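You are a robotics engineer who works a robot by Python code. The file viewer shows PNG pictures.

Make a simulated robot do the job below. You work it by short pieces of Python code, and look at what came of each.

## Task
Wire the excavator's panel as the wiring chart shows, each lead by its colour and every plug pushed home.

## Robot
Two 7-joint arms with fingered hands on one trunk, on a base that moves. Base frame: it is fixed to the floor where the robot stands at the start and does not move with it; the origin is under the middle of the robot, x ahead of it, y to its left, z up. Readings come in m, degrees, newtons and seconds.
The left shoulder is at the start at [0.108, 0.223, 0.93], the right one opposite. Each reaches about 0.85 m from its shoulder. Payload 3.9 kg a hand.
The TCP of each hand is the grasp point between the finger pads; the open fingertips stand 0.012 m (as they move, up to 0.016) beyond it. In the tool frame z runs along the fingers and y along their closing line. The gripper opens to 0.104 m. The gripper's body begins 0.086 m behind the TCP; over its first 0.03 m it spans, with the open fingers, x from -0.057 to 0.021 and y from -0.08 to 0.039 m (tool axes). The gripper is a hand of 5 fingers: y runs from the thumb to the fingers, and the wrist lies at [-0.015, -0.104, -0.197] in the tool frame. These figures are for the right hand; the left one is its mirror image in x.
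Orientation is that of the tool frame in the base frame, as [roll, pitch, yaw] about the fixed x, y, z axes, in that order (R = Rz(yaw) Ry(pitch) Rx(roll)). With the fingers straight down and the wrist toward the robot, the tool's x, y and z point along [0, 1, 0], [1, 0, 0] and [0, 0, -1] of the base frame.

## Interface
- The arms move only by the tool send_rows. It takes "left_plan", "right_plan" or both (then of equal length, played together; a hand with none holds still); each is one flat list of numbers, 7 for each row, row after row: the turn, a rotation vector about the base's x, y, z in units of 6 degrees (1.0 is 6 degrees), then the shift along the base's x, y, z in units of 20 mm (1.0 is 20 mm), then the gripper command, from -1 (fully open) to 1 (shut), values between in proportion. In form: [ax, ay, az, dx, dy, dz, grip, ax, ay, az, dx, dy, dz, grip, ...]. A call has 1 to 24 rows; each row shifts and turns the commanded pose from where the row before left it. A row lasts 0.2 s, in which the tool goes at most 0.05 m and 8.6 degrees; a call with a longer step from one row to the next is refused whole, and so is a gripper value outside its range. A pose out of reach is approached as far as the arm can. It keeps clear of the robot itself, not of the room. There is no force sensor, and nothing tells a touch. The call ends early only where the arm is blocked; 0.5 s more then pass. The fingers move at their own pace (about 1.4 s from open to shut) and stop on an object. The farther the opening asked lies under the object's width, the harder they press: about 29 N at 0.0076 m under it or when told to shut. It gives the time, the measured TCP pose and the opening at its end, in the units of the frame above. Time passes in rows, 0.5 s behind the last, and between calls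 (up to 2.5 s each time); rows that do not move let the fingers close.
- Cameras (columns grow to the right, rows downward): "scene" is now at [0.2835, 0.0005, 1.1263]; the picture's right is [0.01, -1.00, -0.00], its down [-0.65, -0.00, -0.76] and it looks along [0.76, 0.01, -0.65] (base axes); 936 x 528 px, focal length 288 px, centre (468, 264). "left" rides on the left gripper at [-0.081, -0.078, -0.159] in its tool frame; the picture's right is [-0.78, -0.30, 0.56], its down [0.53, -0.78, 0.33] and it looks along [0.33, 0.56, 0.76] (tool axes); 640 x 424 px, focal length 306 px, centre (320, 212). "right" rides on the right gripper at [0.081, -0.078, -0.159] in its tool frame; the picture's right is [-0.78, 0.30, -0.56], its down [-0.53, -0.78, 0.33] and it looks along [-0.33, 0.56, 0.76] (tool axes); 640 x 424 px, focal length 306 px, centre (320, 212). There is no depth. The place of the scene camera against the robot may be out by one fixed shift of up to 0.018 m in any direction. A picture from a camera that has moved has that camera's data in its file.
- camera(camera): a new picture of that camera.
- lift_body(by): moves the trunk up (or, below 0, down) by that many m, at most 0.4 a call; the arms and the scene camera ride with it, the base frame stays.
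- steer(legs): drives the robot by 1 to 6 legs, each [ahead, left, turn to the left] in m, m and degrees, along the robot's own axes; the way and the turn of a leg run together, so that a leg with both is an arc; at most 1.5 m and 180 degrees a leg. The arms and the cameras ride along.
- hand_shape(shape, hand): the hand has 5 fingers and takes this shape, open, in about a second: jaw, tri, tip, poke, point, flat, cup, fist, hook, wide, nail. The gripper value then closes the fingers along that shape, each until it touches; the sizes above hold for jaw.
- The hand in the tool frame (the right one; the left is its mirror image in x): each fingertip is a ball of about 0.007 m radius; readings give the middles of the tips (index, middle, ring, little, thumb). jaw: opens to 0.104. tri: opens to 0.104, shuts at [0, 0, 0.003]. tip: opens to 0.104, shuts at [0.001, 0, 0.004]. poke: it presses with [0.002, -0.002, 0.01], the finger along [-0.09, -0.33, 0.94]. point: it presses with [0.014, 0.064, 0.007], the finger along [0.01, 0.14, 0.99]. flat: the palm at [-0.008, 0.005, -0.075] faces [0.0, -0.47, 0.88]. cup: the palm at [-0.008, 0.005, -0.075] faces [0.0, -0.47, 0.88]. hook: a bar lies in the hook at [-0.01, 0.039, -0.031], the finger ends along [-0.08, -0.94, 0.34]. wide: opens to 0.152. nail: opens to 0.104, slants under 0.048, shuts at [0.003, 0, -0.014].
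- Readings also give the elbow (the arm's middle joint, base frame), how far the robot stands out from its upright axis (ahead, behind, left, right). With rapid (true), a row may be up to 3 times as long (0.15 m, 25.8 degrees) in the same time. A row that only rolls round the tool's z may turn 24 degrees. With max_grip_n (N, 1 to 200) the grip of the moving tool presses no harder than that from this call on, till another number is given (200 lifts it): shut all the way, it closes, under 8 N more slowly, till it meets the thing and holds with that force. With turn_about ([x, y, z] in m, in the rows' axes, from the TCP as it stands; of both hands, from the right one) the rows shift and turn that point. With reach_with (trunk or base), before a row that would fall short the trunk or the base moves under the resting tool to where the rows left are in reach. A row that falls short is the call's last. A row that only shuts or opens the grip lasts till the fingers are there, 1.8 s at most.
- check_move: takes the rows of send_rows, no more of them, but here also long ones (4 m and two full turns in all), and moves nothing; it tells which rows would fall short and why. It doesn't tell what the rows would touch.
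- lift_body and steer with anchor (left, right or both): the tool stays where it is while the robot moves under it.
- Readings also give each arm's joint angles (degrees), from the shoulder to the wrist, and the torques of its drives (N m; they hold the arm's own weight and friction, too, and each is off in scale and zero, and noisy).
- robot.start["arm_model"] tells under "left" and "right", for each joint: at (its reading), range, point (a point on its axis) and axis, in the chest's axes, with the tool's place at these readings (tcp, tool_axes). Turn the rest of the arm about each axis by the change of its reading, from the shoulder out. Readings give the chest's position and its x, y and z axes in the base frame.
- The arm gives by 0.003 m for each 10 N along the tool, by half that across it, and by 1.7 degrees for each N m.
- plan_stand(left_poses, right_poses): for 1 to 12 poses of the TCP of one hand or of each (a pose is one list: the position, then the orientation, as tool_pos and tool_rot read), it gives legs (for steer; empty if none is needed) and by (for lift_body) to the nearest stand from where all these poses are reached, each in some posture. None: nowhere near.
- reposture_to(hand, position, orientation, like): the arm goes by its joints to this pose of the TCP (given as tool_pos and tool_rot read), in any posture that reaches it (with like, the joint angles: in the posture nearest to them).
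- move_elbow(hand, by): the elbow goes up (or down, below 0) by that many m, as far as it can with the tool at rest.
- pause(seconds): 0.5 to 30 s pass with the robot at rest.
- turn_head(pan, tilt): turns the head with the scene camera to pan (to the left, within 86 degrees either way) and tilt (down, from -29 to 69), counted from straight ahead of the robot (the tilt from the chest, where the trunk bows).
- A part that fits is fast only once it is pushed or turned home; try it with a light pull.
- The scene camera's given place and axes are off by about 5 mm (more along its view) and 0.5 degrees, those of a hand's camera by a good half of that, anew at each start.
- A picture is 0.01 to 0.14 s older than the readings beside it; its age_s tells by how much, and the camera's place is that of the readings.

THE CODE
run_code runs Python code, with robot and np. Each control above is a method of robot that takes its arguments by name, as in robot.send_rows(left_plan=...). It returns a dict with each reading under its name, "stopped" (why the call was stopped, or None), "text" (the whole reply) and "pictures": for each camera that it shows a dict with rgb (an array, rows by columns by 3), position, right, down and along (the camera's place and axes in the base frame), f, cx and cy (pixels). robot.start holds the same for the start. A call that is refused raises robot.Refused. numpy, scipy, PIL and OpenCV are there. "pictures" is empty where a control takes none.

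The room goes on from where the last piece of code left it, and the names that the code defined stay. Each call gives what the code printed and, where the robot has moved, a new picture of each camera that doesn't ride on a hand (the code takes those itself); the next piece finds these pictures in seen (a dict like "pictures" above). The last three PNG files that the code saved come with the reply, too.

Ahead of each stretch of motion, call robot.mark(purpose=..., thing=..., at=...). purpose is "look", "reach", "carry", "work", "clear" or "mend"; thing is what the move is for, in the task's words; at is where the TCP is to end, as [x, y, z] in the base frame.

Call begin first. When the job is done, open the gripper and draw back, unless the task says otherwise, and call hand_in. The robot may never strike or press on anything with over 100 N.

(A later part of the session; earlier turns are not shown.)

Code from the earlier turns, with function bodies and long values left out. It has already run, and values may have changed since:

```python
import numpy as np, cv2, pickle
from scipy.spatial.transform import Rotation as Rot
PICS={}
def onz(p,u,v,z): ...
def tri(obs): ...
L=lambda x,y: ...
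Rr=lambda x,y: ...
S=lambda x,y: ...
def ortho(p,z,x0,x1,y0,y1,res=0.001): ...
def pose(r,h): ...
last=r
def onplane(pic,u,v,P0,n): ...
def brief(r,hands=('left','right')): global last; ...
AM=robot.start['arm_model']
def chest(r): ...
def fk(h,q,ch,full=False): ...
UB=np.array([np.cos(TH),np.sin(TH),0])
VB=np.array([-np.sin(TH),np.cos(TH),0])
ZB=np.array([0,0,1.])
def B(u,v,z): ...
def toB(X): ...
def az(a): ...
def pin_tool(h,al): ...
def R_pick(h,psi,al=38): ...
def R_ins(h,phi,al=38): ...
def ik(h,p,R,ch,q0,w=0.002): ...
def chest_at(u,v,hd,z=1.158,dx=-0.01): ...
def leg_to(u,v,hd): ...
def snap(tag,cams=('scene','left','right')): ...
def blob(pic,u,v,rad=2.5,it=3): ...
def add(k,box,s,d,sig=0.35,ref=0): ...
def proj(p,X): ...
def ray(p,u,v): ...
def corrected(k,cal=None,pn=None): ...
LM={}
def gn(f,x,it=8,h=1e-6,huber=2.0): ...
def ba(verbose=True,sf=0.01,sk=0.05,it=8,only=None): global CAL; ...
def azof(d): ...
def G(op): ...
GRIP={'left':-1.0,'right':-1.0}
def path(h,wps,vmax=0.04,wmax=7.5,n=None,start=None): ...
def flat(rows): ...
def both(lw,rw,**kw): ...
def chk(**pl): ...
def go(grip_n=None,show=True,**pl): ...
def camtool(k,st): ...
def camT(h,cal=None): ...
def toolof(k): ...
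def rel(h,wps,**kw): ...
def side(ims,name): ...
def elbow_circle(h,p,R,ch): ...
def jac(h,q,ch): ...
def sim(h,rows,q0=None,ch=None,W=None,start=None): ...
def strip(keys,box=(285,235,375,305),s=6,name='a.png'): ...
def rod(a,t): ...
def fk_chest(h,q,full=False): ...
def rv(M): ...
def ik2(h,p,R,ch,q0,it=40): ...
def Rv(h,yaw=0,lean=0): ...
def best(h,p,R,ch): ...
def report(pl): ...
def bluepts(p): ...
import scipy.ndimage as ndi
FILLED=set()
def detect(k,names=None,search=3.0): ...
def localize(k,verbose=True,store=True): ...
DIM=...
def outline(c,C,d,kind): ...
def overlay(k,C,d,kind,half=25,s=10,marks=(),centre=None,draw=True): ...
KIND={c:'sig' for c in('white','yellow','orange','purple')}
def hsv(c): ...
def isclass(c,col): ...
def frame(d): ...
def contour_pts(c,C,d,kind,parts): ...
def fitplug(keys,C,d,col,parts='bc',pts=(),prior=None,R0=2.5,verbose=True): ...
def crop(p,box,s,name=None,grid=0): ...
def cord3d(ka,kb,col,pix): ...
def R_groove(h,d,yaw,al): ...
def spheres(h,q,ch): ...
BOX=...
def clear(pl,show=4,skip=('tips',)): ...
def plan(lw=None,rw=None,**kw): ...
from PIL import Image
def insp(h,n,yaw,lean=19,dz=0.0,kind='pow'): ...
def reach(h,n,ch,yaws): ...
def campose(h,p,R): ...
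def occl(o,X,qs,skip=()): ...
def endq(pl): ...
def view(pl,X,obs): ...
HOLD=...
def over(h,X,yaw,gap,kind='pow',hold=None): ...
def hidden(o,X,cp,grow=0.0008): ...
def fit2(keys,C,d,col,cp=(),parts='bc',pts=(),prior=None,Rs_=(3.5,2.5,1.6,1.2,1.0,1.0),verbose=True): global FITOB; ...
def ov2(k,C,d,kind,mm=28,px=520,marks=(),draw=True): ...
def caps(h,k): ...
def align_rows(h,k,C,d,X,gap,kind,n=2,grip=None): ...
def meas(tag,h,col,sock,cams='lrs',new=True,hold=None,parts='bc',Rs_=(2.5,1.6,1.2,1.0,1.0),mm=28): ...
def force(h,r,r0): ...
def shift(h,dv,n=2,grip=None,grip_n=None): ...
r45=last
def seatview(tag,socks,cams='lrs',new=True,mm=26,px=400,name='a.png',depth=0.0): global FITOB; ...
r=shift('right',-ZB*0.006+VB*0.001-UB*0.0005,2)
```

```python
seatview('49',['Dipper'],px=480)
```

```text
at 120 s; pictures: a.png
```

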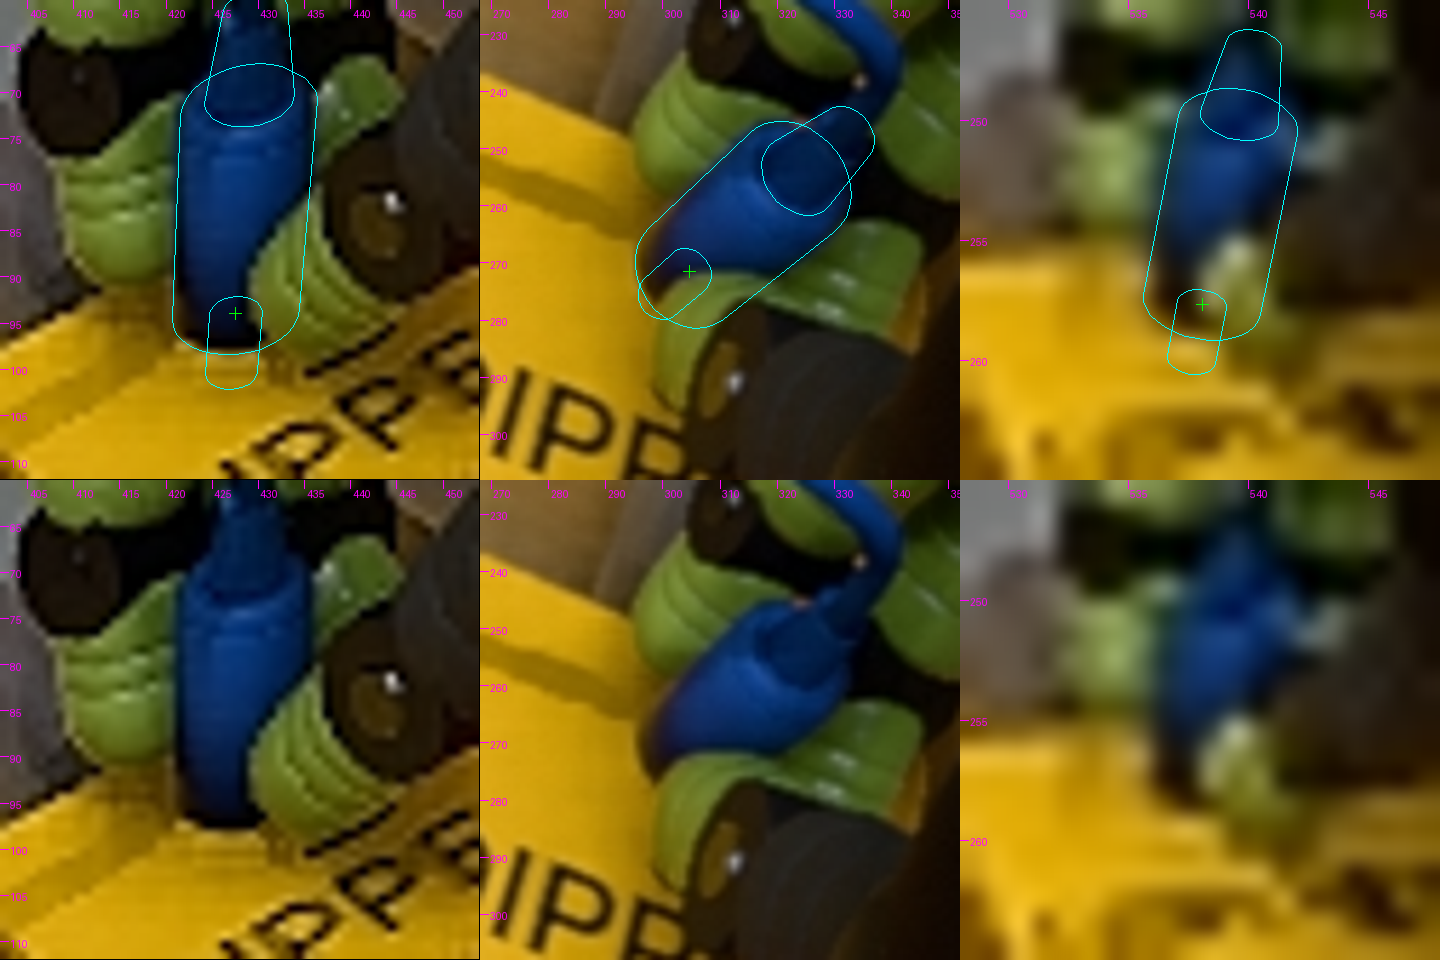

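```python
robot.mark(purpose='work',thing='light pull on the blue plug in DIPPER MOTOR',at=[float(x) for x in pose(last,'right')[0]+ZB*0.002])
r=shift('right',ZB*0.013+UB*0.002,3); print(force('right',r,r45))
```

```text
t 121.2 stopped None base [0.322, -0.1488, 12.6] chest [0.3079, -0.1517, 1.1594]
 moved mm [0.1 2.2 0.8] asked [ 2.  0. 13.] F (array([ -5.7,   3.3, -13.6]), array([10.96,  1.81,  5.24,  1.88, -0.67,  2.2 ,  0.16])) open 0.0029 [[0.0107, 0.0099, 0.0047], [-0.0106, -0.003, -0.0008], [-0.0014, -0.0084, 0.0009]]
(array([-9.7,  0.9,  1.5]), array([ 1.4 , -0.25,  0.87, -0.54, -0.59,  1.51,  0.12]))
at 121 s; pictures: scene
```

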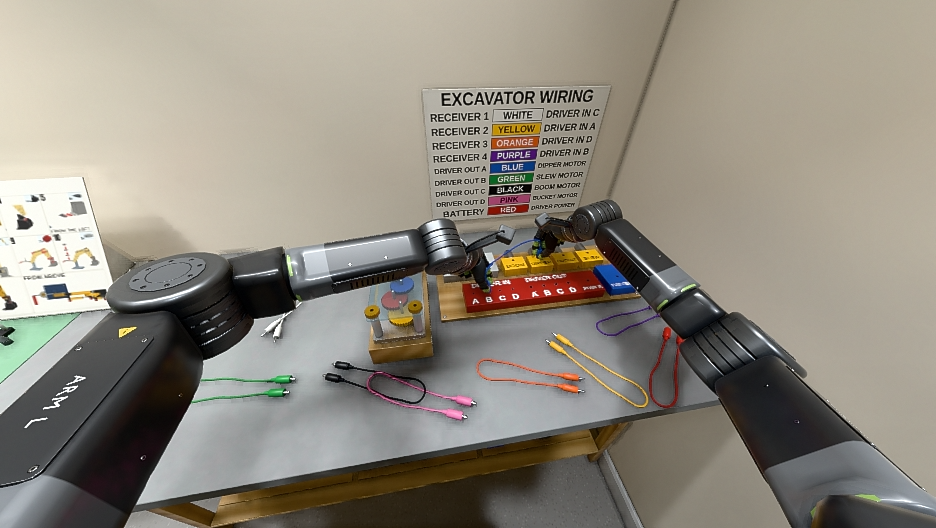

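```python
seatview('50',['Dipper'],px=480)
```

```text
at 121 s; pictures: a.png
```

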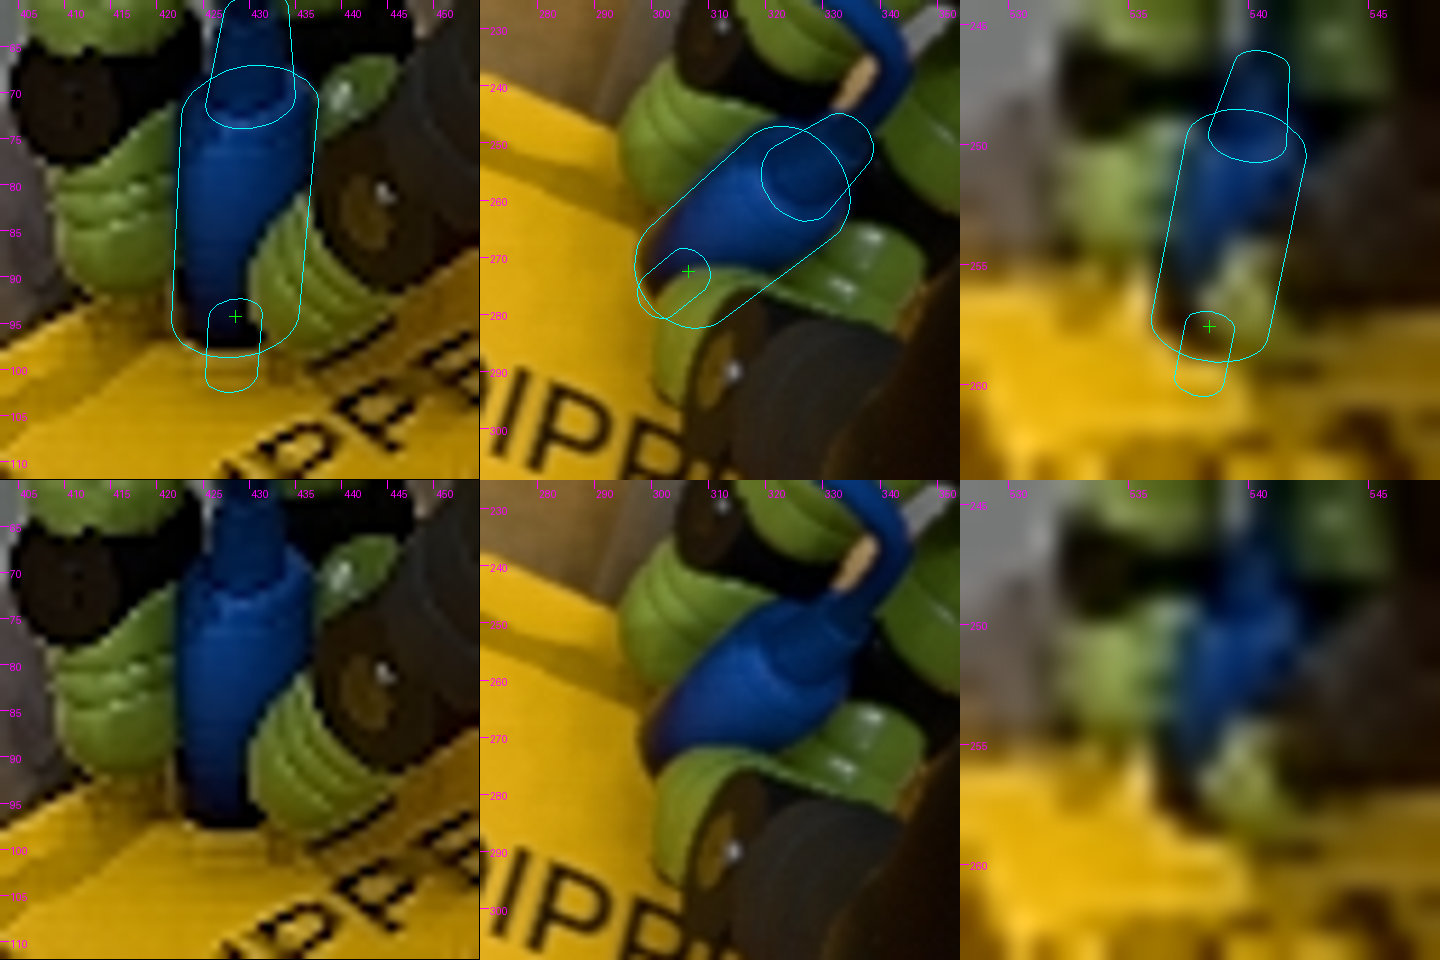

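```python
r=shift('right',ZB*0.005-UB*0.003,2); print(force('right',r,r45))
```

```text
t 121.9 stopped None base [0.3222, -0.1488, 12.6] chest [0.3107, -0.1526, 1.1584]
 moved mm [-1.6 -0.3  0.3] asked [-3.  0.  5.] F (array([10.3, -0.3, -6.7]), array([ 1.41,  1.13,  1.24,  2.26,  0.35, -0.32,  0.08])) open 0.0024 [[0.0108, 0.0111, 0.0058], [-0.0101, -0.0032, 0.0], [-0.0013, -0.0068, 0.0016]]
(array([ 0.7,  0.6, -5.3]), array([ 2.81,  0.88,  2.11,  1.72, -0.24,  1.19,  0.2 ]))
at 122 s; pictures: scene
```

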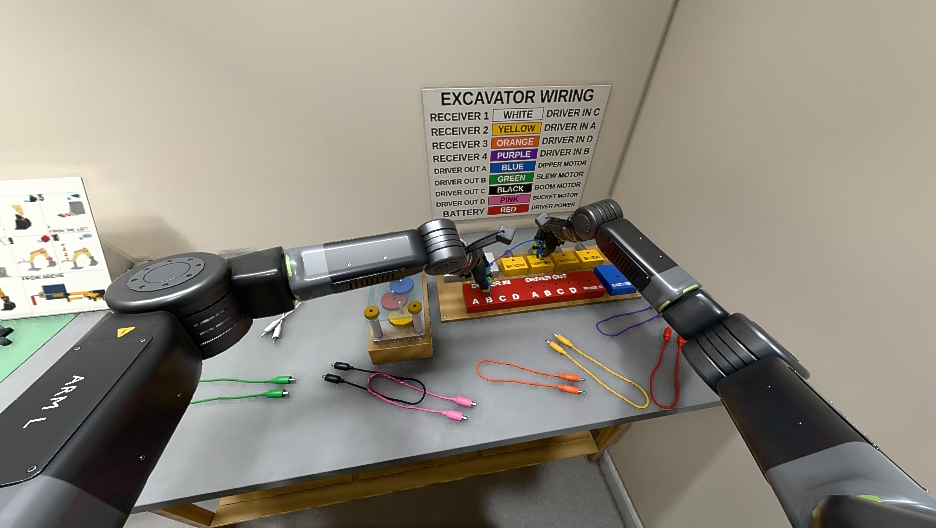

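```python
seatview('51',['Dipper'],px=480)
```

```text
at 122 s; pictures: a.png
```

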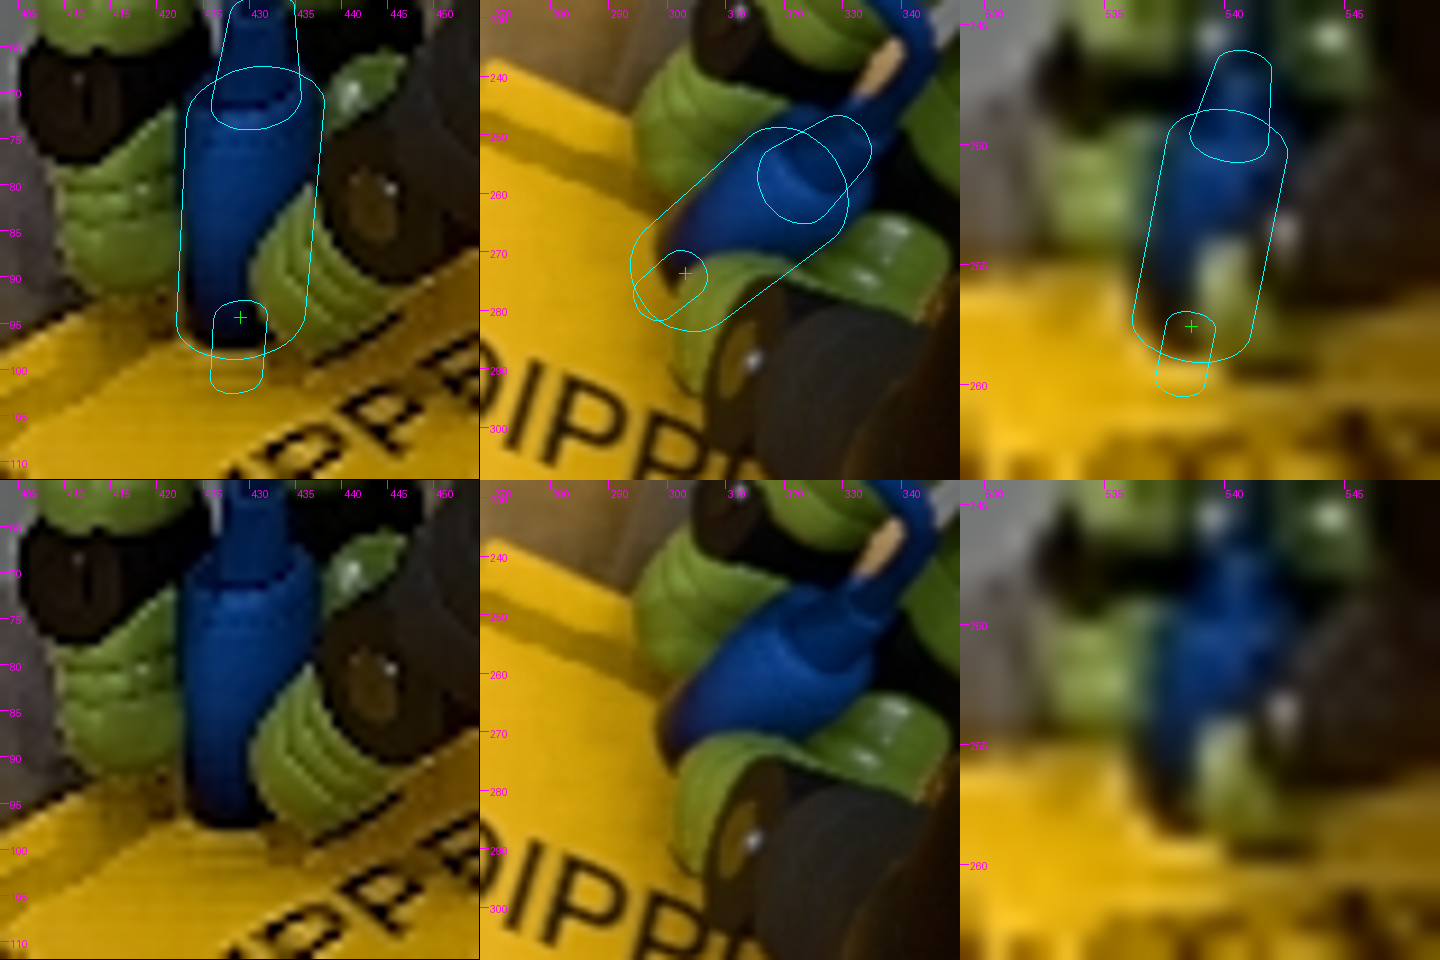

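```python
TIPS={'44':{'right':[[0.0081,0.0106,0.0037],[-0.0084,0.0052,0.0029],[0,0,0],[0,0,0],[-0.0007,-0.0116,0.0035]]}}
def tipsof(h,tag): return np.array(TIPS.get(tag,{}).get(h,last[h+'_fingertips']))
def caps(h,k):
    p,R=toolof(h[0]+k); T=tipsof(h,k); out=[]
    for i,dv in ((0,(0,0.62,-0.78)),(1,(0,0.62,-0.78)),(4,(0,-0.68,-0.73))):
        out.append((p+R@T[i],p+R@(T[i]+0.022*np.array(dv)),0.0074))
    return out
def fit3(keys,C,d,col,cp=(),parts='bc',pts=(),prior=None,Rs_=(3.5,2.5,1.6,1.2,1.0,1.0),verbose=True,sC=0.003,sd=0.12):
    global FITOB
    kind=KIND[col]; d=d/np.linalg.norm(d); C=np.array(C,float); cams={k:corrected(k) for k in keys}; ims={k:ndi.gaussian_filter(PICS[k]['rgb'].astype(np.float32),(0.5,0.5,0)) for k in keys}
    def samp(k,uv): return np.stack([ndi.map_coordinates(ims[k][...,j],[uv[...,1]-.5,uv[...,0]-.5],order=1,mode='nearest') for j in range(3)],-1)
    C00,d00=C,d
    for Rs0 in Rs_:
        ob=[]
        for k,c in cams.items():
            dist=np.linalg.norm(C-c['position']); Rs=max(1.0,Rs0*min(1.3,0.3/dist))
            cq=contour_pts(c,C,d,kind,parts if dist<0.5 else parts.replace('c','')); s=np.array([x[0] for x in cq]); off=np.array([x[1] for x in cq]); tag=np.array([x[4] for x in cq])
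            fm=tag=='f'; s[fm]-=0.0004; off[fm]*=0.94
            X=C+np.outer(s,d)+off; uv=proj(c,X)
            tg=proj(c,X+1e-4*np.array([x[2] for x in cq]))-uv; nn=np.stack([-tg[:,1],tg[:,0]],1); nn/=np.linalg.norm(nn,axis=1)[:,None]+1e-12
            nn*=np.sign(np.sum(nn*(proj(c,X+1e-4*np.array([x[3] for x in cq]))-uv),1))[:,None]
            ts=np.arange(-Rs-0.5,Rs+0.51,0.125); prof=samp(k,uv[:,None]+ts[None,:,None]*nn[:,None]); g=np.linalg.norm(prof[:,8:]-prof[:,:-8],axis=2); tm=ts[4:-4]
            i=np.argmax(g*np.exp(-tm**2/(2*(1.3*Rs)**2)),1); gi=g[np.arange(len(g)),i]
            w=np.clip(g-0.7*gi[:,None],0,None)*(np.abs(tm[None]-tm[i][:,None])<0.8); t=(w*tm).sum(1)/(w.sum(1)+1e-9); e=uv+t[:,None]*nn
            ins,outs=samp(k,e-1.3*nn),samp(k,e+1.5*nn)
            ok=(gi>14)&(i>0)&(i<len(tm)-1)&(isclass(ins,col)|(tag=='p')|((s>-0.002)&(ins.max(1)<0.8*outs.max(1))))&~isclass(ins,'finger')
            if col not in('black',): ok&=~(isclass(outs,col)&(outs.max(1)>0.6*ins.max(1))&isclass(ins,col))|(tag=='p')
            if len(cp): ok&=~hidden(c['position'],X,cp)
            ob.append((c,s[ok],off[ok],e[ok],nn[ok],np.where(tag[ok]=='b',0.35,0.45)*np.where(outs[ok].max(1)<38,1.8,1)*(1.5 if dist>0.5 else 1)))
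        a,b=frame(d); C0,d0=C,d
        def un(x): dd=d0+a*x[3]+b*x[4]; return C0+x[:3],dd/np.linalg.norm(dd)
        def f(x):
            Cc,dd=un(x); r=[np.sum((proj(c,Cc+np.outer(s,dd)+off)-e)*nn,1)/sg for c,s,off,e,nn,sg in ob]
            for k,s,u,v in pts: r.append((proj(cams[k],Cc+dd*s)-[u,v])/0.25)
            if prior: r.append(np.atleast_1d(prior(Cc,dd)))
            return np.concatenate(r+[(Cc-C00)/sC,(dd-d00)/sd])
        x,res,J=gn(f,np.zeros(5),4,huber=1.0); C,d=un(x)
    cov=np.linalg.inv(J.T@J); FITOB={k:o[3] for k,o in zip(keys,ob)}
    if verbose: print('fit n',[len(o[1]) for o in ob],'rms',np.sqrt((res**2).mean()).round(2),'C',toB(C),'d',toB(d).round(3),'sd mm',(np.sqrt(np.diag(cov)[:3])*1000).round(2),'deg',np.degrees(np.sqrt(np.diag(cov)[3:])).round(1))
    return C,d
def meas(tag,h,col,sock,cams='lrs',new=True,hold=None,parts='bc',Rs_=(3.5,2.5,1.6,1.2,1.0,1.0),mm=28,pts=(),fs=0.0007,name='a.png'):
    if new:
        snap(tag); TIPS[tag]={hh:last[hh+'_fingertips'] for hh in('left','right')}
        for c in 'lrs': localize(c+tag)
    K=[c+tag for c in cams]; kind=KIND[col]; D=DIM[kind]
    pT,RT=toolof(h[0]+tag); Ct,dt=hold or HOLD[h]; C=pT+RT@Ct; d=RT@dt; L=D['lb']/2+D['lp']
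    if sock: print('predicted tip-socket mm',((toB(C+d*L)-toB(LM[sock]))*1000).round(1),'d',toB(d).round(3))
    T=tipsof(h,tag)[[0,1,4]]; TW=pT+T@RT.T
    def pr(C,d):
        e=np.linalg.norm(np.cross(TW-C,d),axis=1); return np.r_[(e-e.mean())/fs,(e.mean()-D['rb']-0.0054)/0.001]
    C,d=fit3(K,C,d,col,caps(h,tag),parts=parts,Rs_=Rs_,prior=pr,pts=pts)
    Ct,dt=RT.T@(C-pT),RT.T@d
    print('in tool',Ct.round(4),dt.round(3),'finger dist',(np.linalg.norm(np.cross(T-Ct,dt),axis=1)*1000).round(1))
    if sock: print('tip-socket mm',((toB(C+d*L)-toB(LM[sock]))*1000).round(1),'centre-socket',((toB(C)-toB(LM[sock]))*1000).round(1))
    mk=[LM[sock]] if sock else []
    a=[ov2(k,C,d,kind,mm=mm,px=440,marks=mk) for k in K]; b=[ov2(k,C,d,kind,mm=mm,px=440,draw=False) for k in K]
    o=Image.new('RGB',(440*len(K),880))
    for i in range(len(K)): o.paste(a[i],(440*i,0)); o.paste(b[i],(440*i,440))
    if name: o.save(name)
    return C,d,(Ct,dt)
TIPS['45']=TIPS['46']={'right':[[0.0082,0.0092,0.0041],[-0.0084,0.0052,0.0029],[0,0,0],[0,0,0],[-0.0011,-0.0126,0.0027]]}
for t in ['44','45','46']: meas(t,'right','blue','Dipper',new=False,name=None)
_,_,HL=meas('51','left','blue',None,cams='l',new=False)
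_=meas('44','left','blue',None,cams='l',new=False,name=None)
```

```text
predicted tip-socket mm [-3.   6.3  6.5] d [-0.11   0.164 -0.98 ]
fit n [31, 29, 20] rms 0.82 C [ 0.9414 -0.5509  0.9146] d [-0.101  0.173 -0.98 ] sd mm [0.18 0.06 0.23] deg [0.6 0.2]
in tool [0.0023 0.0003 0.0056] [-0.151 -0.108  0.983] finger dist [11.3 12.  12.5]
tip-socket mm [-2.5  6.5  6.1] centre-socket [-0.3  2.6 27.9]
predicted tip-socket mm [0.4 0.2 4.1] d [ 0.004 -0.001 -1.   ]
fit n [32, 25, 23] rms 1.0 C [ 0.9422 -0.5539  0.9128] d [ 0.009  0.012 -1.   ] sd mm [0.3  0.1  0.32] deg [0.6 0.3]
in tool [0.0018 0.0004 0.0055] [-0.147 -0.112  0.983] finger dist [10.5 11.5 13.6]
tip-socket mm [ 0.8 -0.1  3.8] centre-socket [ 0.6 -0.4 26.1]
predicted tip-socket mm [ 0.  -0.1 -2.2] d [ 0.004 -0.002 -1.   ]
fit n [31, 29, 21] rms 0.79 C [ 0.941  -0.5539  0.9076] d [-0.007  0.021 -1.   ] sd mm [0.29 0.1  0.32] deg [0.6 0.3]
in tool [ 0.0022 -0.0005  0.0043] [-0.138 -0.128  0.982] finger dist [11.1 12.1 12.7]
tip-socket mm [-0.9  0.  -1.3] centre-socket [-0.7 -0.4 20.9]
fit n [16] rms 0.87 C [ 0.819  -0.3792  0.9293] d [ 0.223 -0.124 -0.967] sd mm [0.78 0.29 2.15] deg [0.7 3. ]
in tool [-0.0033 -0.0006 -0.0002] [0.269 0.242 0.932] finger dist [11.8 10.9 10.5]
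fit n [18] rms 0.83 C [ 0.818  -0.3794  0.9301] d [ 0.182 -0.121 -0.976] sd mm [0.59 0.22 1.51] deg [0.7 2. ]
in tool [-0.0037 -0.001  -0.0011] [0.268 0.201 0.942] finger dist [12.  11.3 10.3]
at 122 s; pictures: a.png
```

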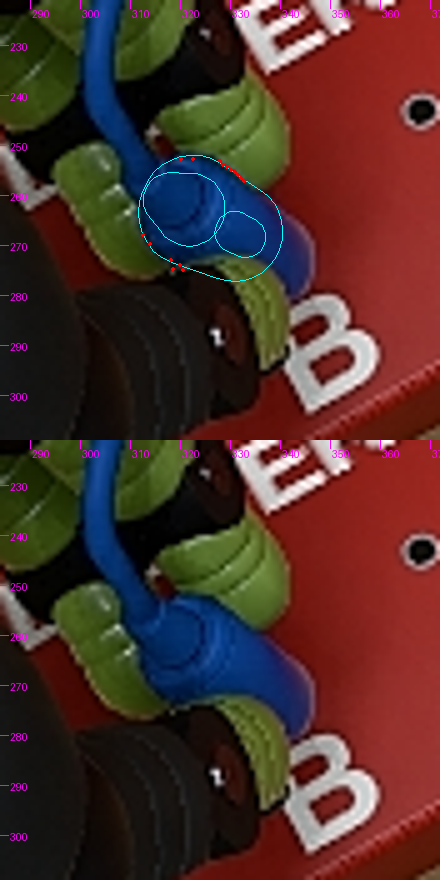

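```python
_,_,HL=meas('51','left','blue',None,cams='l',new=False,hold=(np.array([-0.002,0,0.005]),np.array([0.15,-0.08,0.985])))
def Rh(h,yaw,lean,pitch):
    R=Rv(h,yaw,lean); return rod(az(yaw+90),-np.radians(pitch))@R   # pitch>0: fingers point forward, wrist back
print(toB(Rh('right',0,0,20)[:,2]))
def clr(qs,ch,hs=('left','right'),tipsok=True):
    S={h:spheres(h,qs[h],ch) for h in qs}; out={}
    (A,ra),(Bb,rb)=S['left'],S['right']; out['arms']=(np.linalg.norm(A[:,None]-Bb[None],axis=2)-ra[:,None]-rb[None]).min()
    for h in hs:
        X,rr=S[h]; X=toB(X)
        for bn,(lo,hi) in BOX.items():
            D=np.linalg.norm(np.maximum(0,np.maximum(lo-X,X-hi)),axis=1)-rr; out[h[0]+bn]=D.min()
    return out
def obs_search(h,X,qo,yaw_o,n=1500,seed=0,q0=None,ch=None,near=None,wn=0.0):
    """pose of observer hand h that shows point X; qo: joints of the other hand"""
    rng=np.random.default_rng(seed); ch=ch or chest(last); q0=np.array(last[h+'_joint angles'] if q0 is None else q0); o='left' if h=='right' else 'right'; sg=1 if h=='right' else -1
    p0,R0=fk(h,q0,ch); lo,hi=np.array(AM[h]['range']).T; So,ro=spheres(o,qo,ch); Xb=toB(X)
    def cost(x,v=False):
        p=B(*x[:3]); R=Rh(h,*x[3:]); c=campose(h,p,R); w=X-c['position']; L=np.linalg.norm(w); el=np.degrees(np.arcsin(-w[2]/L)); a=azof(w)
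        if w@c['along']<0.05: return 1e3
        u,vv=proj(c,X); uu=u if h=='right' else 640-u
        J=max(0,40-uu)*0.2+max(0,45-vv)*0.2+max(0,uu-290)*0.2+max(0,vv-380)*0.2+L*40+max(0,el-22)*0.25+abs(sg*(a-yaw_o)-70)*0.08
        J+=np.degrees(Rot.from_matrix(R@R0.T).magnitude())*0.04+(np.linalg.norm(p-near)*wn if near is not None else 0)
        if J>60: return J+100
        q,e,P=ik2(h,p,R,ch,q0); cl=clr({h:q,o:qo},ch,(h,)); m=np.minimum(q-lo,hi-q).min()
        J+=e*2000+sum(max(0,(0.04 if 'wall' in k else 0.025)-c_)*600 for k,c_ in cl.items())+max(0,12-m)*0.5+max(0,30-q[3])*0.3
        S,r=spheres(h,q,ch); S=np.vstack([S[:9],So[1:]]); r=np.r_[r[:9],ro[1:]]; t=np.clip((S-c['position'])@(w/L),0,L); D=(np.linalg.norm(S-c['position']-t[:,None]*w/L,axis=1)-r).min(); J+=max(0,0.018-D)*500
        if v: print('x',x.round(3),'px',round(u),round(vv),'L',L.round(3),'el',el.round(),'az',round(a),'q',q.round(),'occ',D.round(3),{k:round(c_,3) for k,c_ in cl.items() if c_<0.06},'J',round(J,1))
        return J
    x=np.r_[Xb[0]-0.10,Xb[1]-sg*0.14,0.92,yaw_o+sg*15,15,15]; J=cost(x); sig=np.r_[0.03,0.03,0.015,12,8,8]
    for i in range(n):
        y=x+sig*rng.normal(size=6)*(rng.random(6)<0.5)*rng.choice([1,0.3]); K_=cost(y)
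        if K_<J: x,J=y,K_
    cost(x,True); return B(*x[:3]),Rh(h,*x[3:])
pL,RL_=over('left',LM['OA'],-10,0.005,hold=HL); qL,e,_=ik2('left',pL,RL_,chest(last),last['left_joint angles']); print(qL.round(),e)
import time; t0=time.time()
for s in range(3): pO,RO=obs_search('right',LM['OA']+ZB*0.012,qL,-10,n=800,seed=s)
print(time.time()-t0)
```

```text
fit n [23] rms 1.06 C [ 0.8192 -0.3802  0.9225] d [-0.146 -0.247 -0.958] sd mm [0.42 0.16 0.93] deg [0.5 0.9]
in tool [-0.0017 -0.0003  0.0065] [ 0.093 -0.1    0.991] finger dist [12.2 11.7 10.2]
[ 0.342  -0.     -0.9397]
[ 90. -17. -98.  49.  53. -61.  75.] 0.00010068163476969761
x [ 0.756 -0.598  0.908 27.101 25.505 12.606] px 290 156 L 0.287 el 35.0 az 40 q [ 43.  58. -32.  80. 108. -62. -27.] occ 0.026 {'rwallR': np.float64(0.04), 'rbench': np.float64(0.036), 'rpanel': np.float64(0.025)} J 18.0
x [  0.933  -0.585   0.931  40.205 -26.289  57.648] px 48 148 L 0.115 el 13.0 az 35 q [ 50.  47. -56.  69.  38.  19.  12.] occ 0.036 {'arms': np.float64(0.053), 'rbench': np.float64(0.03), 'rpanel': np.float64(0.025)} J 9.0
x [ 0.898 -0.614  0.931 21.459  7.269 53.665] px 44 213 L 0.193 el 22.0 az 46 q [ 44.  49. -40.  66. -21.  28.  83.] occ 0.035 {'rwallR': np.float64(0.059), 'rbench': np.float64(0.05), 'rpanel': np.float64(0.025)} J 11.0
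11.189791679382324
at 122 s; pictures: a.png
```

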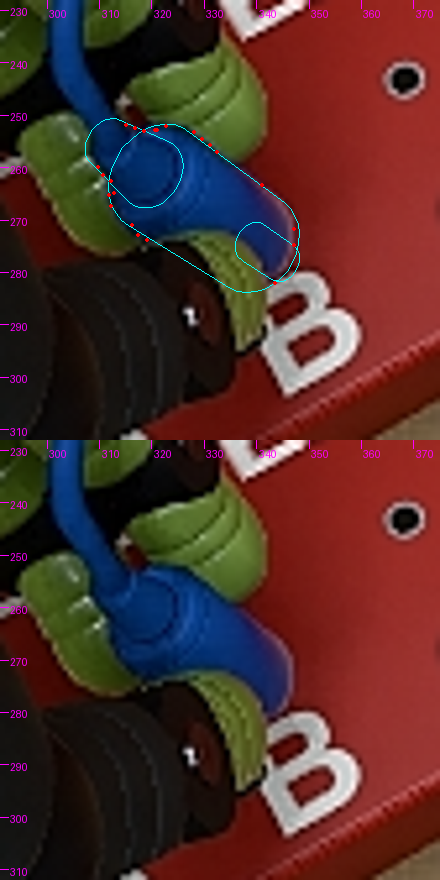

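```python
HOLD['left']=HL
def addplug(n): 
    b=toB(LM[n]); BOX['p'+n]=(np.array([b[0]-0.007,b[1]-0.007,0.88]),np.array([b[0]+0.007,b[1]+0.007,0.928])); FILLED.add(n)
def pth(h,R): 
    return None
pL,RL_=over('left',LM['OA'],-10,0.006)
p0,R0=pose(last,'right'); pl0,Rl0=pose(last,'left')
for x in ([0.80,-0.625,0.92,15,12,32],[0.83,-0.625,0.925,18,10,40],[0.78,-0.62,0.915,12,15,25]):
    pO,RO=B(*x[:3]),Rh('right',*x[3:])
    rw=[(p0-ZB*0.002,R0,G(0.036),0.001),(p0-VB*0.03+ZB*0.015,R0,None,0.015),(p0-VB*0.065+ZB*0.04-UB*0.05,Rh('right',5,10,8),None),(pO,RO,G(0.024))]
    lw=[(pl0+ZB*0.001,Rl0,None,0.0002),(pL+VB*0.03+ZB*0.012,RL_),(pL,RL_,None,0.015)]
    pl=plan(lw,rw,vmax=0.03); view(pl,LM['OA']+ZB*0.012,'right')
```

```text
left 12 q [ 91. -17. -98.  50.  54. -62.  76.] elbow end [ 0.6  -0.16  1.14] minV -0.159 minZ 1.133 wrist [ 0.72 -0.44  1.11] err 0.0 margin 6.0
right 12 q [ 26.  60. -21.  92.  97. -31. -25.] elbow end [ 0.33 -0.75  1.01] minV -0.751 minZ 1.009 wrist [ 0.63 -0.73  1.03] err 0.0 margin 52.0
[(0.034, 'r:wallR', 11, 'elbow'), (0.035, 'arms', 8, ('cam', 'cam')), (0.048, 'l:gear', 3, 'palm'), (0.053, 'r:panel', 1, 'thenar')]
right cam sees at [175. 177.] dist 0.267 elev 29.0 az 33 [(0.03, 'l:thumb'), (0.043, 'l:fing'), (0.049, 'r:wrist')]
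head [(0.005, 'l:wrist'), (0.006, 'l:thumb'), (0.007, 'l:fa1')]
left 13 q [ 91. -17. -98.  50.  54. -62.  76.] elbow end [ 0.6  -0.16  1.14] minV -0.159 minZ 1.133 wrist [ 0.72 -0.44  1.11] err 0.0 margin 6.0
right 13 q [ 27.  52. -16.  85. 105. -32. -44.] elbow end [ 0.35 -0.73  0.97] minV -0.737 minZ 0.975 wrist [ 0.65 -0.74  1.01] err 0.0 margin 55.0
[(0.045, 'arms', 9, ('cam', 'cam')), (0.048, 'l:gear', 4, 'palm'), (0.048, 'r:wallR', 10, 'elbow'), (0.053, 'r:panel', 1, 'thenar')]
right cam sees at [142. 194.] dist 0.249 elev 26.0 az 36 [(0.032, 'l:thumb'), (0.044, 'l:fing'), (0.049, 'r:wrist')]
head [(0.005, 'l:wrist'), (0.006, 'l:thumb'), (0.007, 'l:fa1')]
left 12 q [ 91. -17. -98.  50.  54. -62.  76.] elbow end [ 0.6  -0.16  1.14] minV -0.159 minZ 1.133 wrist [ 0.72 -0.44  1.11] err 0.0 margin 6.0
right 12 q [ 27.  64. -25.  96.  90. -33. -11.] elbow end [ 0.32 -0.76  1.03] minV -0.761 minZ 1.026 wrist [ 0.62 -0.72  1.04] err 0.0 margin 48.0
[(0.024, 'r:wallR', 11, 'elbow'), (0.034, 'arms', 8, ('cam', 'cam')), (0.048, 'l:gear', 3, 'palm'), (0.053, 'r:panel', 1, 'thenar')]
right cam sees at [198. 165.] dist 0.275 elev 32.0 az 30 [(0.027, 'l:thumb'), (0.043, 'l:fing'), (0.048, 'l:thenar')]
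head [(0.005, 'l:wrist'), (0.006, 'l:thumb'), (0.007, 'l:fa1')]
at 122 s; pictures: none, as the robot has not moved
```

```python
x=[0.83,-0.625,0.925,16,10,40]; pO,RO=B(*x[:3]),Rh('right',*x[3:])
rw=[(p0-ZB*0.002,R0,G(0.036),0.001),(p0-VB*0.03+ZB*0.015,R0,None,0.015),(p0-VB*0.065+ZB*0.04-UB*0.04,Rh('right',5,10,10),None),(pO,RO,G(0.024))]
lw=[(pl0+ZB*0.001,Rl0,None,0.0002),(pL+VB*0.03+ZB*0.012,RL_),(pL,RL_,None,0.015)]
pl=plan(lw,rw,vmax=0.03); print(pl['right'][:5].round(2)); c_=chk(**pl)
```

```text
left 12 q [ 91. -17. -98.  50.  54. -62.  76.] elbow end [ 0.6  -0.16  1.14] minV -0.159 minZ 1.133 wrist [ 0.72 -0.44  1.11] err 0.0 margin 6.0
right 12 q [ 26.  53. -17.  87. 102. -29. -40.] elbow end [ 0.34 -0.73  0.98] minV -0.735 minZ 0.978 wrist [ 0.65 -0.73  1.01] err 0.0 margin 55.0
[(0.043, 'arms', 8, ('cam', 'cam')), (0.048, 'l:gear', 3, 'palm'), (0.05, 'r:wallR', 9, 'elbow'), (0.053, 'r:panel', 1, 'thenar')]
[[ 0.    0.    0.    0.    0.   -0.06  0.82]
 [ 0.    0.    0.    0.    0.   -0.04  0.49]
 [ 0.    0.    0.    0.04 -0.08  0.05  0.31]
 [ 0.    0.    0.    0.25 -0.59  0.35  0.31]
 [ 0.01 -0.01  0.04  0.15 -0.81  0.47  0.31]]
every row is in reach
left fingertips at the last pose, as now bent (base frame): [[0.955, -0.228, 0.92], [0.949, -0.211, 0.918], [0.93, -0.19, 0.984], [0.926, -0.178, 0.987], [0.933, -0.221, 0.918]]
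right fingertips at the last pose, as now bent (base frame): [[0.983, -0.332, 0.936], [0.985, -0.356, 0.928], [0.965, -0.401, 0.975], [0.97, -0.412, 0.975], [0.977, -0.351, 0.926]]
at 122 s; pictures: scene
```

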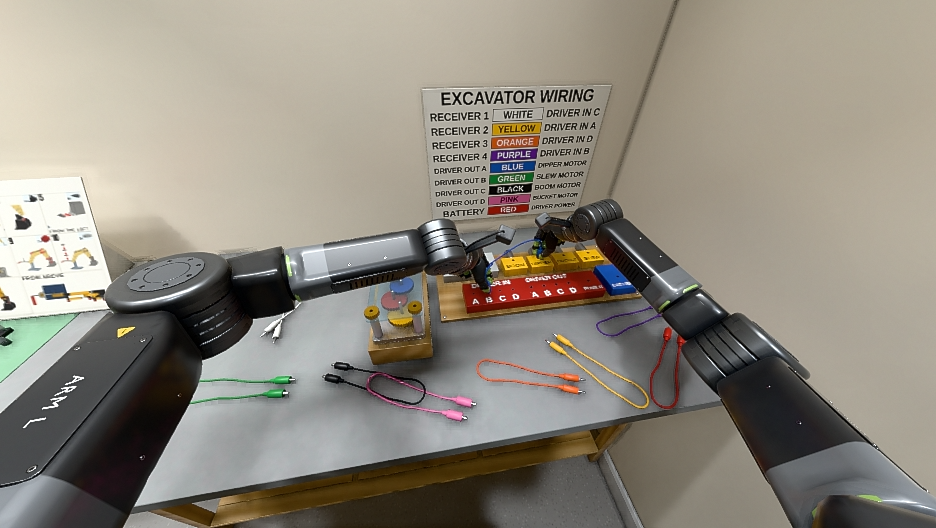

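```python
def prepend(pl,**g):
    return {h:np.vstack([[0,0,0,0,0,0,g.get(h,GRIP[h])],v]) for h,v in pl.items()}
robot.mark(purpose='carry',thing='blue lead to DRIVER OUT A',at=[float(x) for x in pL])
GRIP['right']=G(0.036)
rw=[(p0-VB*0.03+ZB*0.010,R0,None,0.015),(p0-VB*0.065+ZB*0.035-UB*0.04,Rh('right',5,10,10),None),(pO-ZB*0.004,RO,G(0.024))]
lw=[(pl0+ZB*0.001-VB*0.005,Rl0,None,0.002),(pL+VB*0.03+ZB*0.012,RL_),(pL,RL_,None,0.015)]
pl=prepend(plan(lw,rw,vmax=0.03))
r=go(grip_n=10,**pl); addplug('Dipper')
```

```text
left 10 q [ 91. -17. -98.  50.  54. -62.  76.] elbow end [ 0.6  -0.16  1.14] minV -0.159 minZ 1.133 wrist [ 0.72 -0.44  1.11] err 0.0 margin 6.0
right 10 q [ 26.  53. -17.  87. 102. -29. -40.] elbow end [ 0.34 -0.73  0.98] minV -0.735 minZ 0.977 wrist [ 0.65 -0.73  1.  ] err 0.0 margin 55.0
[(0.041, 'arms', 6, ('cam', 'cam')), (0.048, 'l:gear', 0, 'palm'), (0.05, 'r:wallR', 7, 'elbow'), (0.052, 'r:panel', 9, 'thenar')]
t 125.7 stopped None base [0.322, -0.1488, 12.6] chest [0.31, -0.1543, 1.1601]
  left [0.9444, -0.2199, 0.9222] [174.2, 5.2, 96.6] open 0.0038 q [88.4, -16.6, -93.6, 49.6, 49.6, -63.3, 73.5] elbow [0.6213, 0.0327, 1.1303]
  right [0.981, -0.3476, 0.9269] [138.8, -7.5, 130.0] open 0.0261 q [26.8, 52.4, -17.5, 86.5, 102.8, -28.6, -41.0] elbow [0.5483, -0.5883, 0.9793]
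at 126 s; pictures: scene
```

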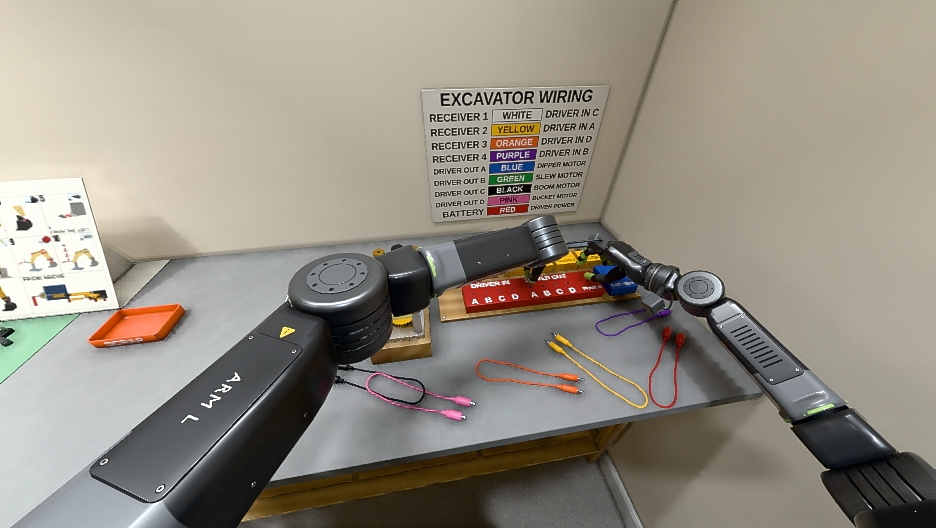

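```python
C2,d2,H2=meas('52','left','blue','OA',cams='lr')
seatview('52',['Dipper'],new=False,name='b.png')
side([Image.fromarray(PICS[k]['rgb']).resize((960,636),Image.LANCZOS) for k in ['l52','r52']],'c.png')
```

```text
l52 7 marks rms 0.14 pn [1.6 0.5 0.4] [ 0.03 -0.    0.09]
r52 10 marks rms 0.18 pn [-0.5  0.   0.2] [ 0.05  0.03 -0.06]
s52 8 marks rms 0.18 pn [-0.2  0.1  0.1] [-0.01  0.01  0.02]
predicted tip-socket mm [-0.4 -0.8  6.9] d [-0.001  0.003 -1.   ]
fit n [17, 23] rms 0.76 C [ 0.8358 -0.4941  0.9149] d [ 0.027  0.055 -0.998] sd mm [0.17 0.18 0.19] deg [0.3 0.8]
in tool [-0.0008  0.0006  0.0073] [ 0.148 -0.082  0.986] finger dist [11.8 11.3 12.1]
tip-socket mm [1.3 0.9 6.2] centre-socket [ 0.7 -0.3 28.4]
at 126 s; pictures: a.png, b.png, c.png
```

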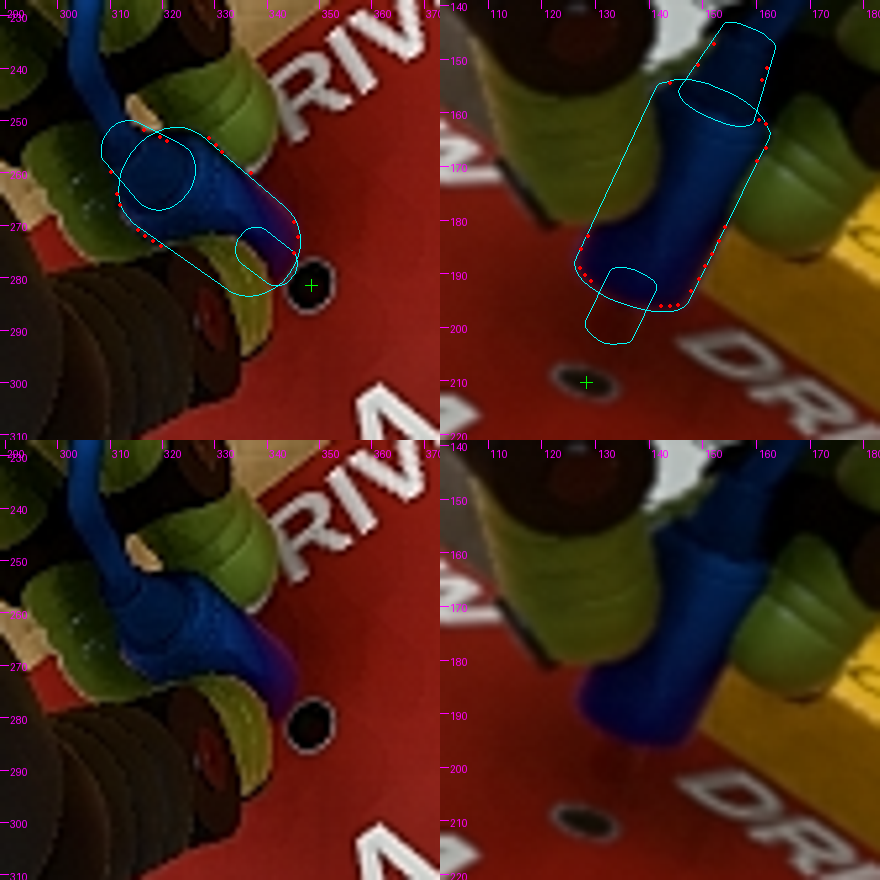

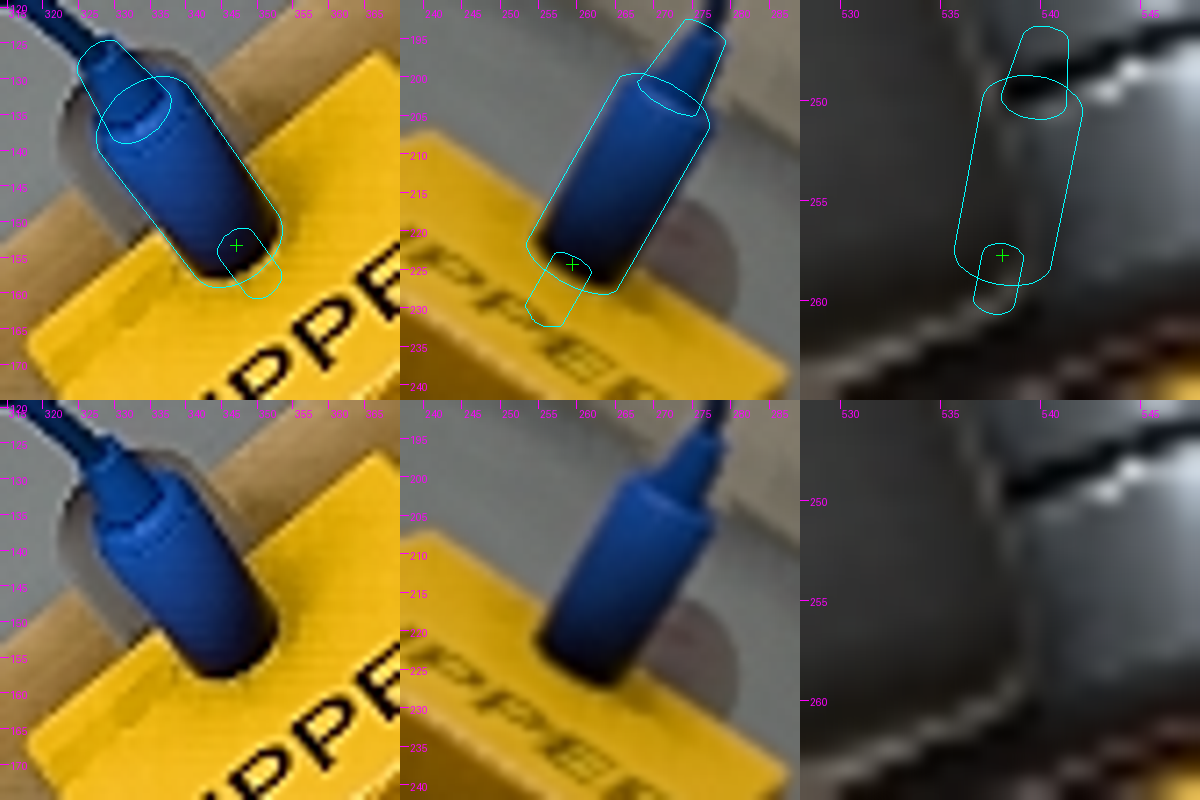

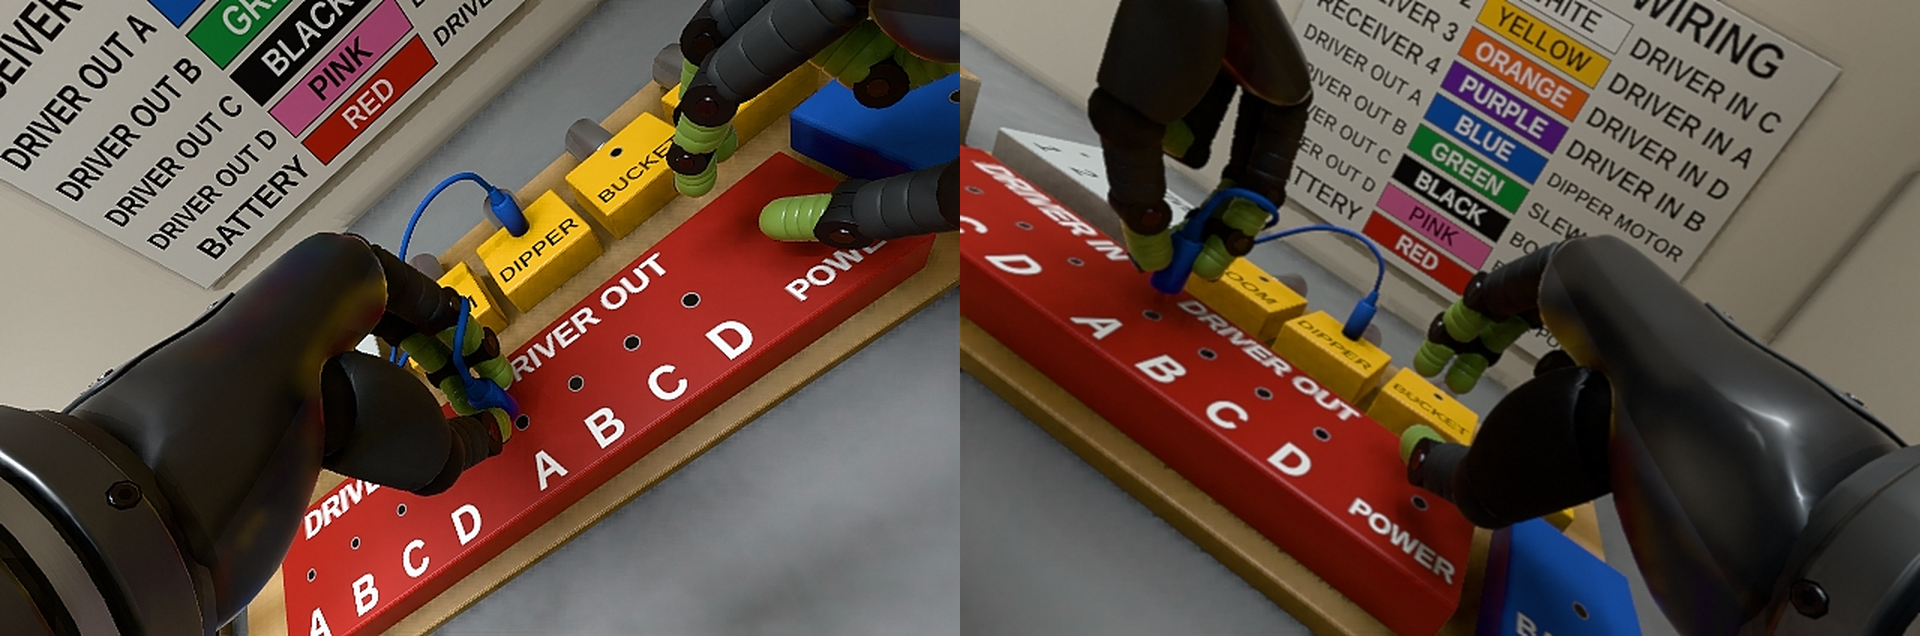

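```python
def depthfit(keys,n,col,verbose=False,cp=()):
    kind=KIND[col]; h=DIM[kind]['lb']/2; X=LM[n]
    def pr(C,d):
        P=C+d*((X[2]-C[2])/d[2]); return (P-X)[:2]/0.0004
    C,d=fit3(keys,X+ZB*(h+0.0005),-ZB,col,cp,prior=pr,Rs_=(2.5,1.6,1.2,1.0,1.0),verbose=verbose,sd=0.04)
    print(n,'gap mm',round((C[2]-X[2]-h)*1000,2),'tilt',toB(d)[:2].round(3),[len(v) for v in FITOB.values()]); return C,d
depthfit(['l52','r52'],'Dipper','blue',True)
HOLD['left']=H2
def enter_rows(h,k,C,d,X,kind,gap=0.0025,deep=0.003):
    pT,RT=toolof(h[0]+k); D=DIM[kind]; ax=np.cross(d,-ZB); an=np.arcsin(np.linalg.norm(ax)); Rf=rod(ax/np.linalg.norm(ax),an)
    pn=X+ZB*(gap+D['lb']/2+D['lp'])+Rf@(pT-C)
    print('turn',np.degrees(an).round(1),'shift mm',((toB(pn)-toB(pT))*1000).round(1))
    a=path(h,[(pn,Rf@RT)],vmax=0.01,wmax=5,start=(pT,RT)); b=np.zeros((3,7)); b[:,5]=-(gap+deep)/0.02*np.array([0.15,0.4,0.45]); b[:,6]=GRIP[h]
    return np.vstack([a,b]),pn
rows,pn=enter_rows('left','52',C2,d2,LM['OA'],'pow')
robot.mark(purpose='work',thing='blue plug into DRIVER OUT A',at=[float(x) for x in pn-ZB*0.0115])
rF=last; r=go(left=rows); print(force('left',r,rF))
```

```text
fit n [43, 42] rms 0.68 C [ 0.9427 -0.5538  0.9   ] d [-0.069  0.008 -0.998] sd mm [0.2  0.09 0.16] deg [0.5 0.6]
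Dipper gap mm 0.05 tilt [-0.069  0.008] [43, 42]
turn 3.5 shift mm [-0.5  0.7 -3.7]
t 127.0 stopped None base [0.322, -0.1488, 12.6] chest [0.3095, -0.1543, 1.1601]
  left [0.9423, -0.2194, 0.9132] [175.2, 8.8, 96.7] open 0.0038 q [86.9, -14.6, -92.7, 51.5, 49.1, -61.0, 75.2] elbow [0.6191, 0.04, 1.1237]
(array([-0.1,  1.2,  2. ]), array([-0.94, -0.75, -0.53, -0.07,  0.28, -0.1 , -0.1 ]))
at 127 s; pictures: scene
```

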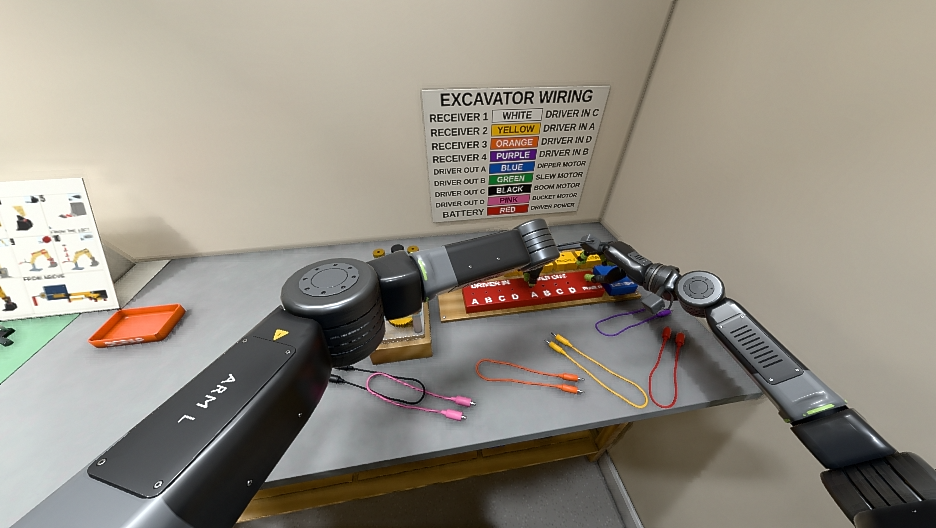

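```python
FILLED.add('OA'); C2,d2,H2=meas('53','left','blue','OA',cams='lr')
```

```text
l53 7 marks rms 0.11 pn [-0.3  0.2  0.3] [0.01 0.04 0.06]
r53 8 marks rms 0.14 pn [-0.5 -0.1  0.3] [0.07 0.05 0.  ]
s53 9 marks rms 0.18 pn [-0.  0. -0.] [-0.01  0.01  0.01]
predicted tip-socket mm [ 0.5 -0.2 -1.9] d [ 0.002 -0.004 -1.   ]
fit n [17, 22] rms 0.77 C [ 0.8351 -0.4941  0.9076] d [-0.073 -0.021 -0.997] sd mm [0.16 0.16 0.19] deg [0.4 0.7]
in tool [-0.0012  0.0002  0.0065] [ 0.118 -0.153  0.981] finger dist [11.9 11.5 12.3]
tip-socket mm [-1.6 -0.7 -1.1] centre-socket [ 0.  -0.2 21.1]
at 127 s; pictures: a.png
```

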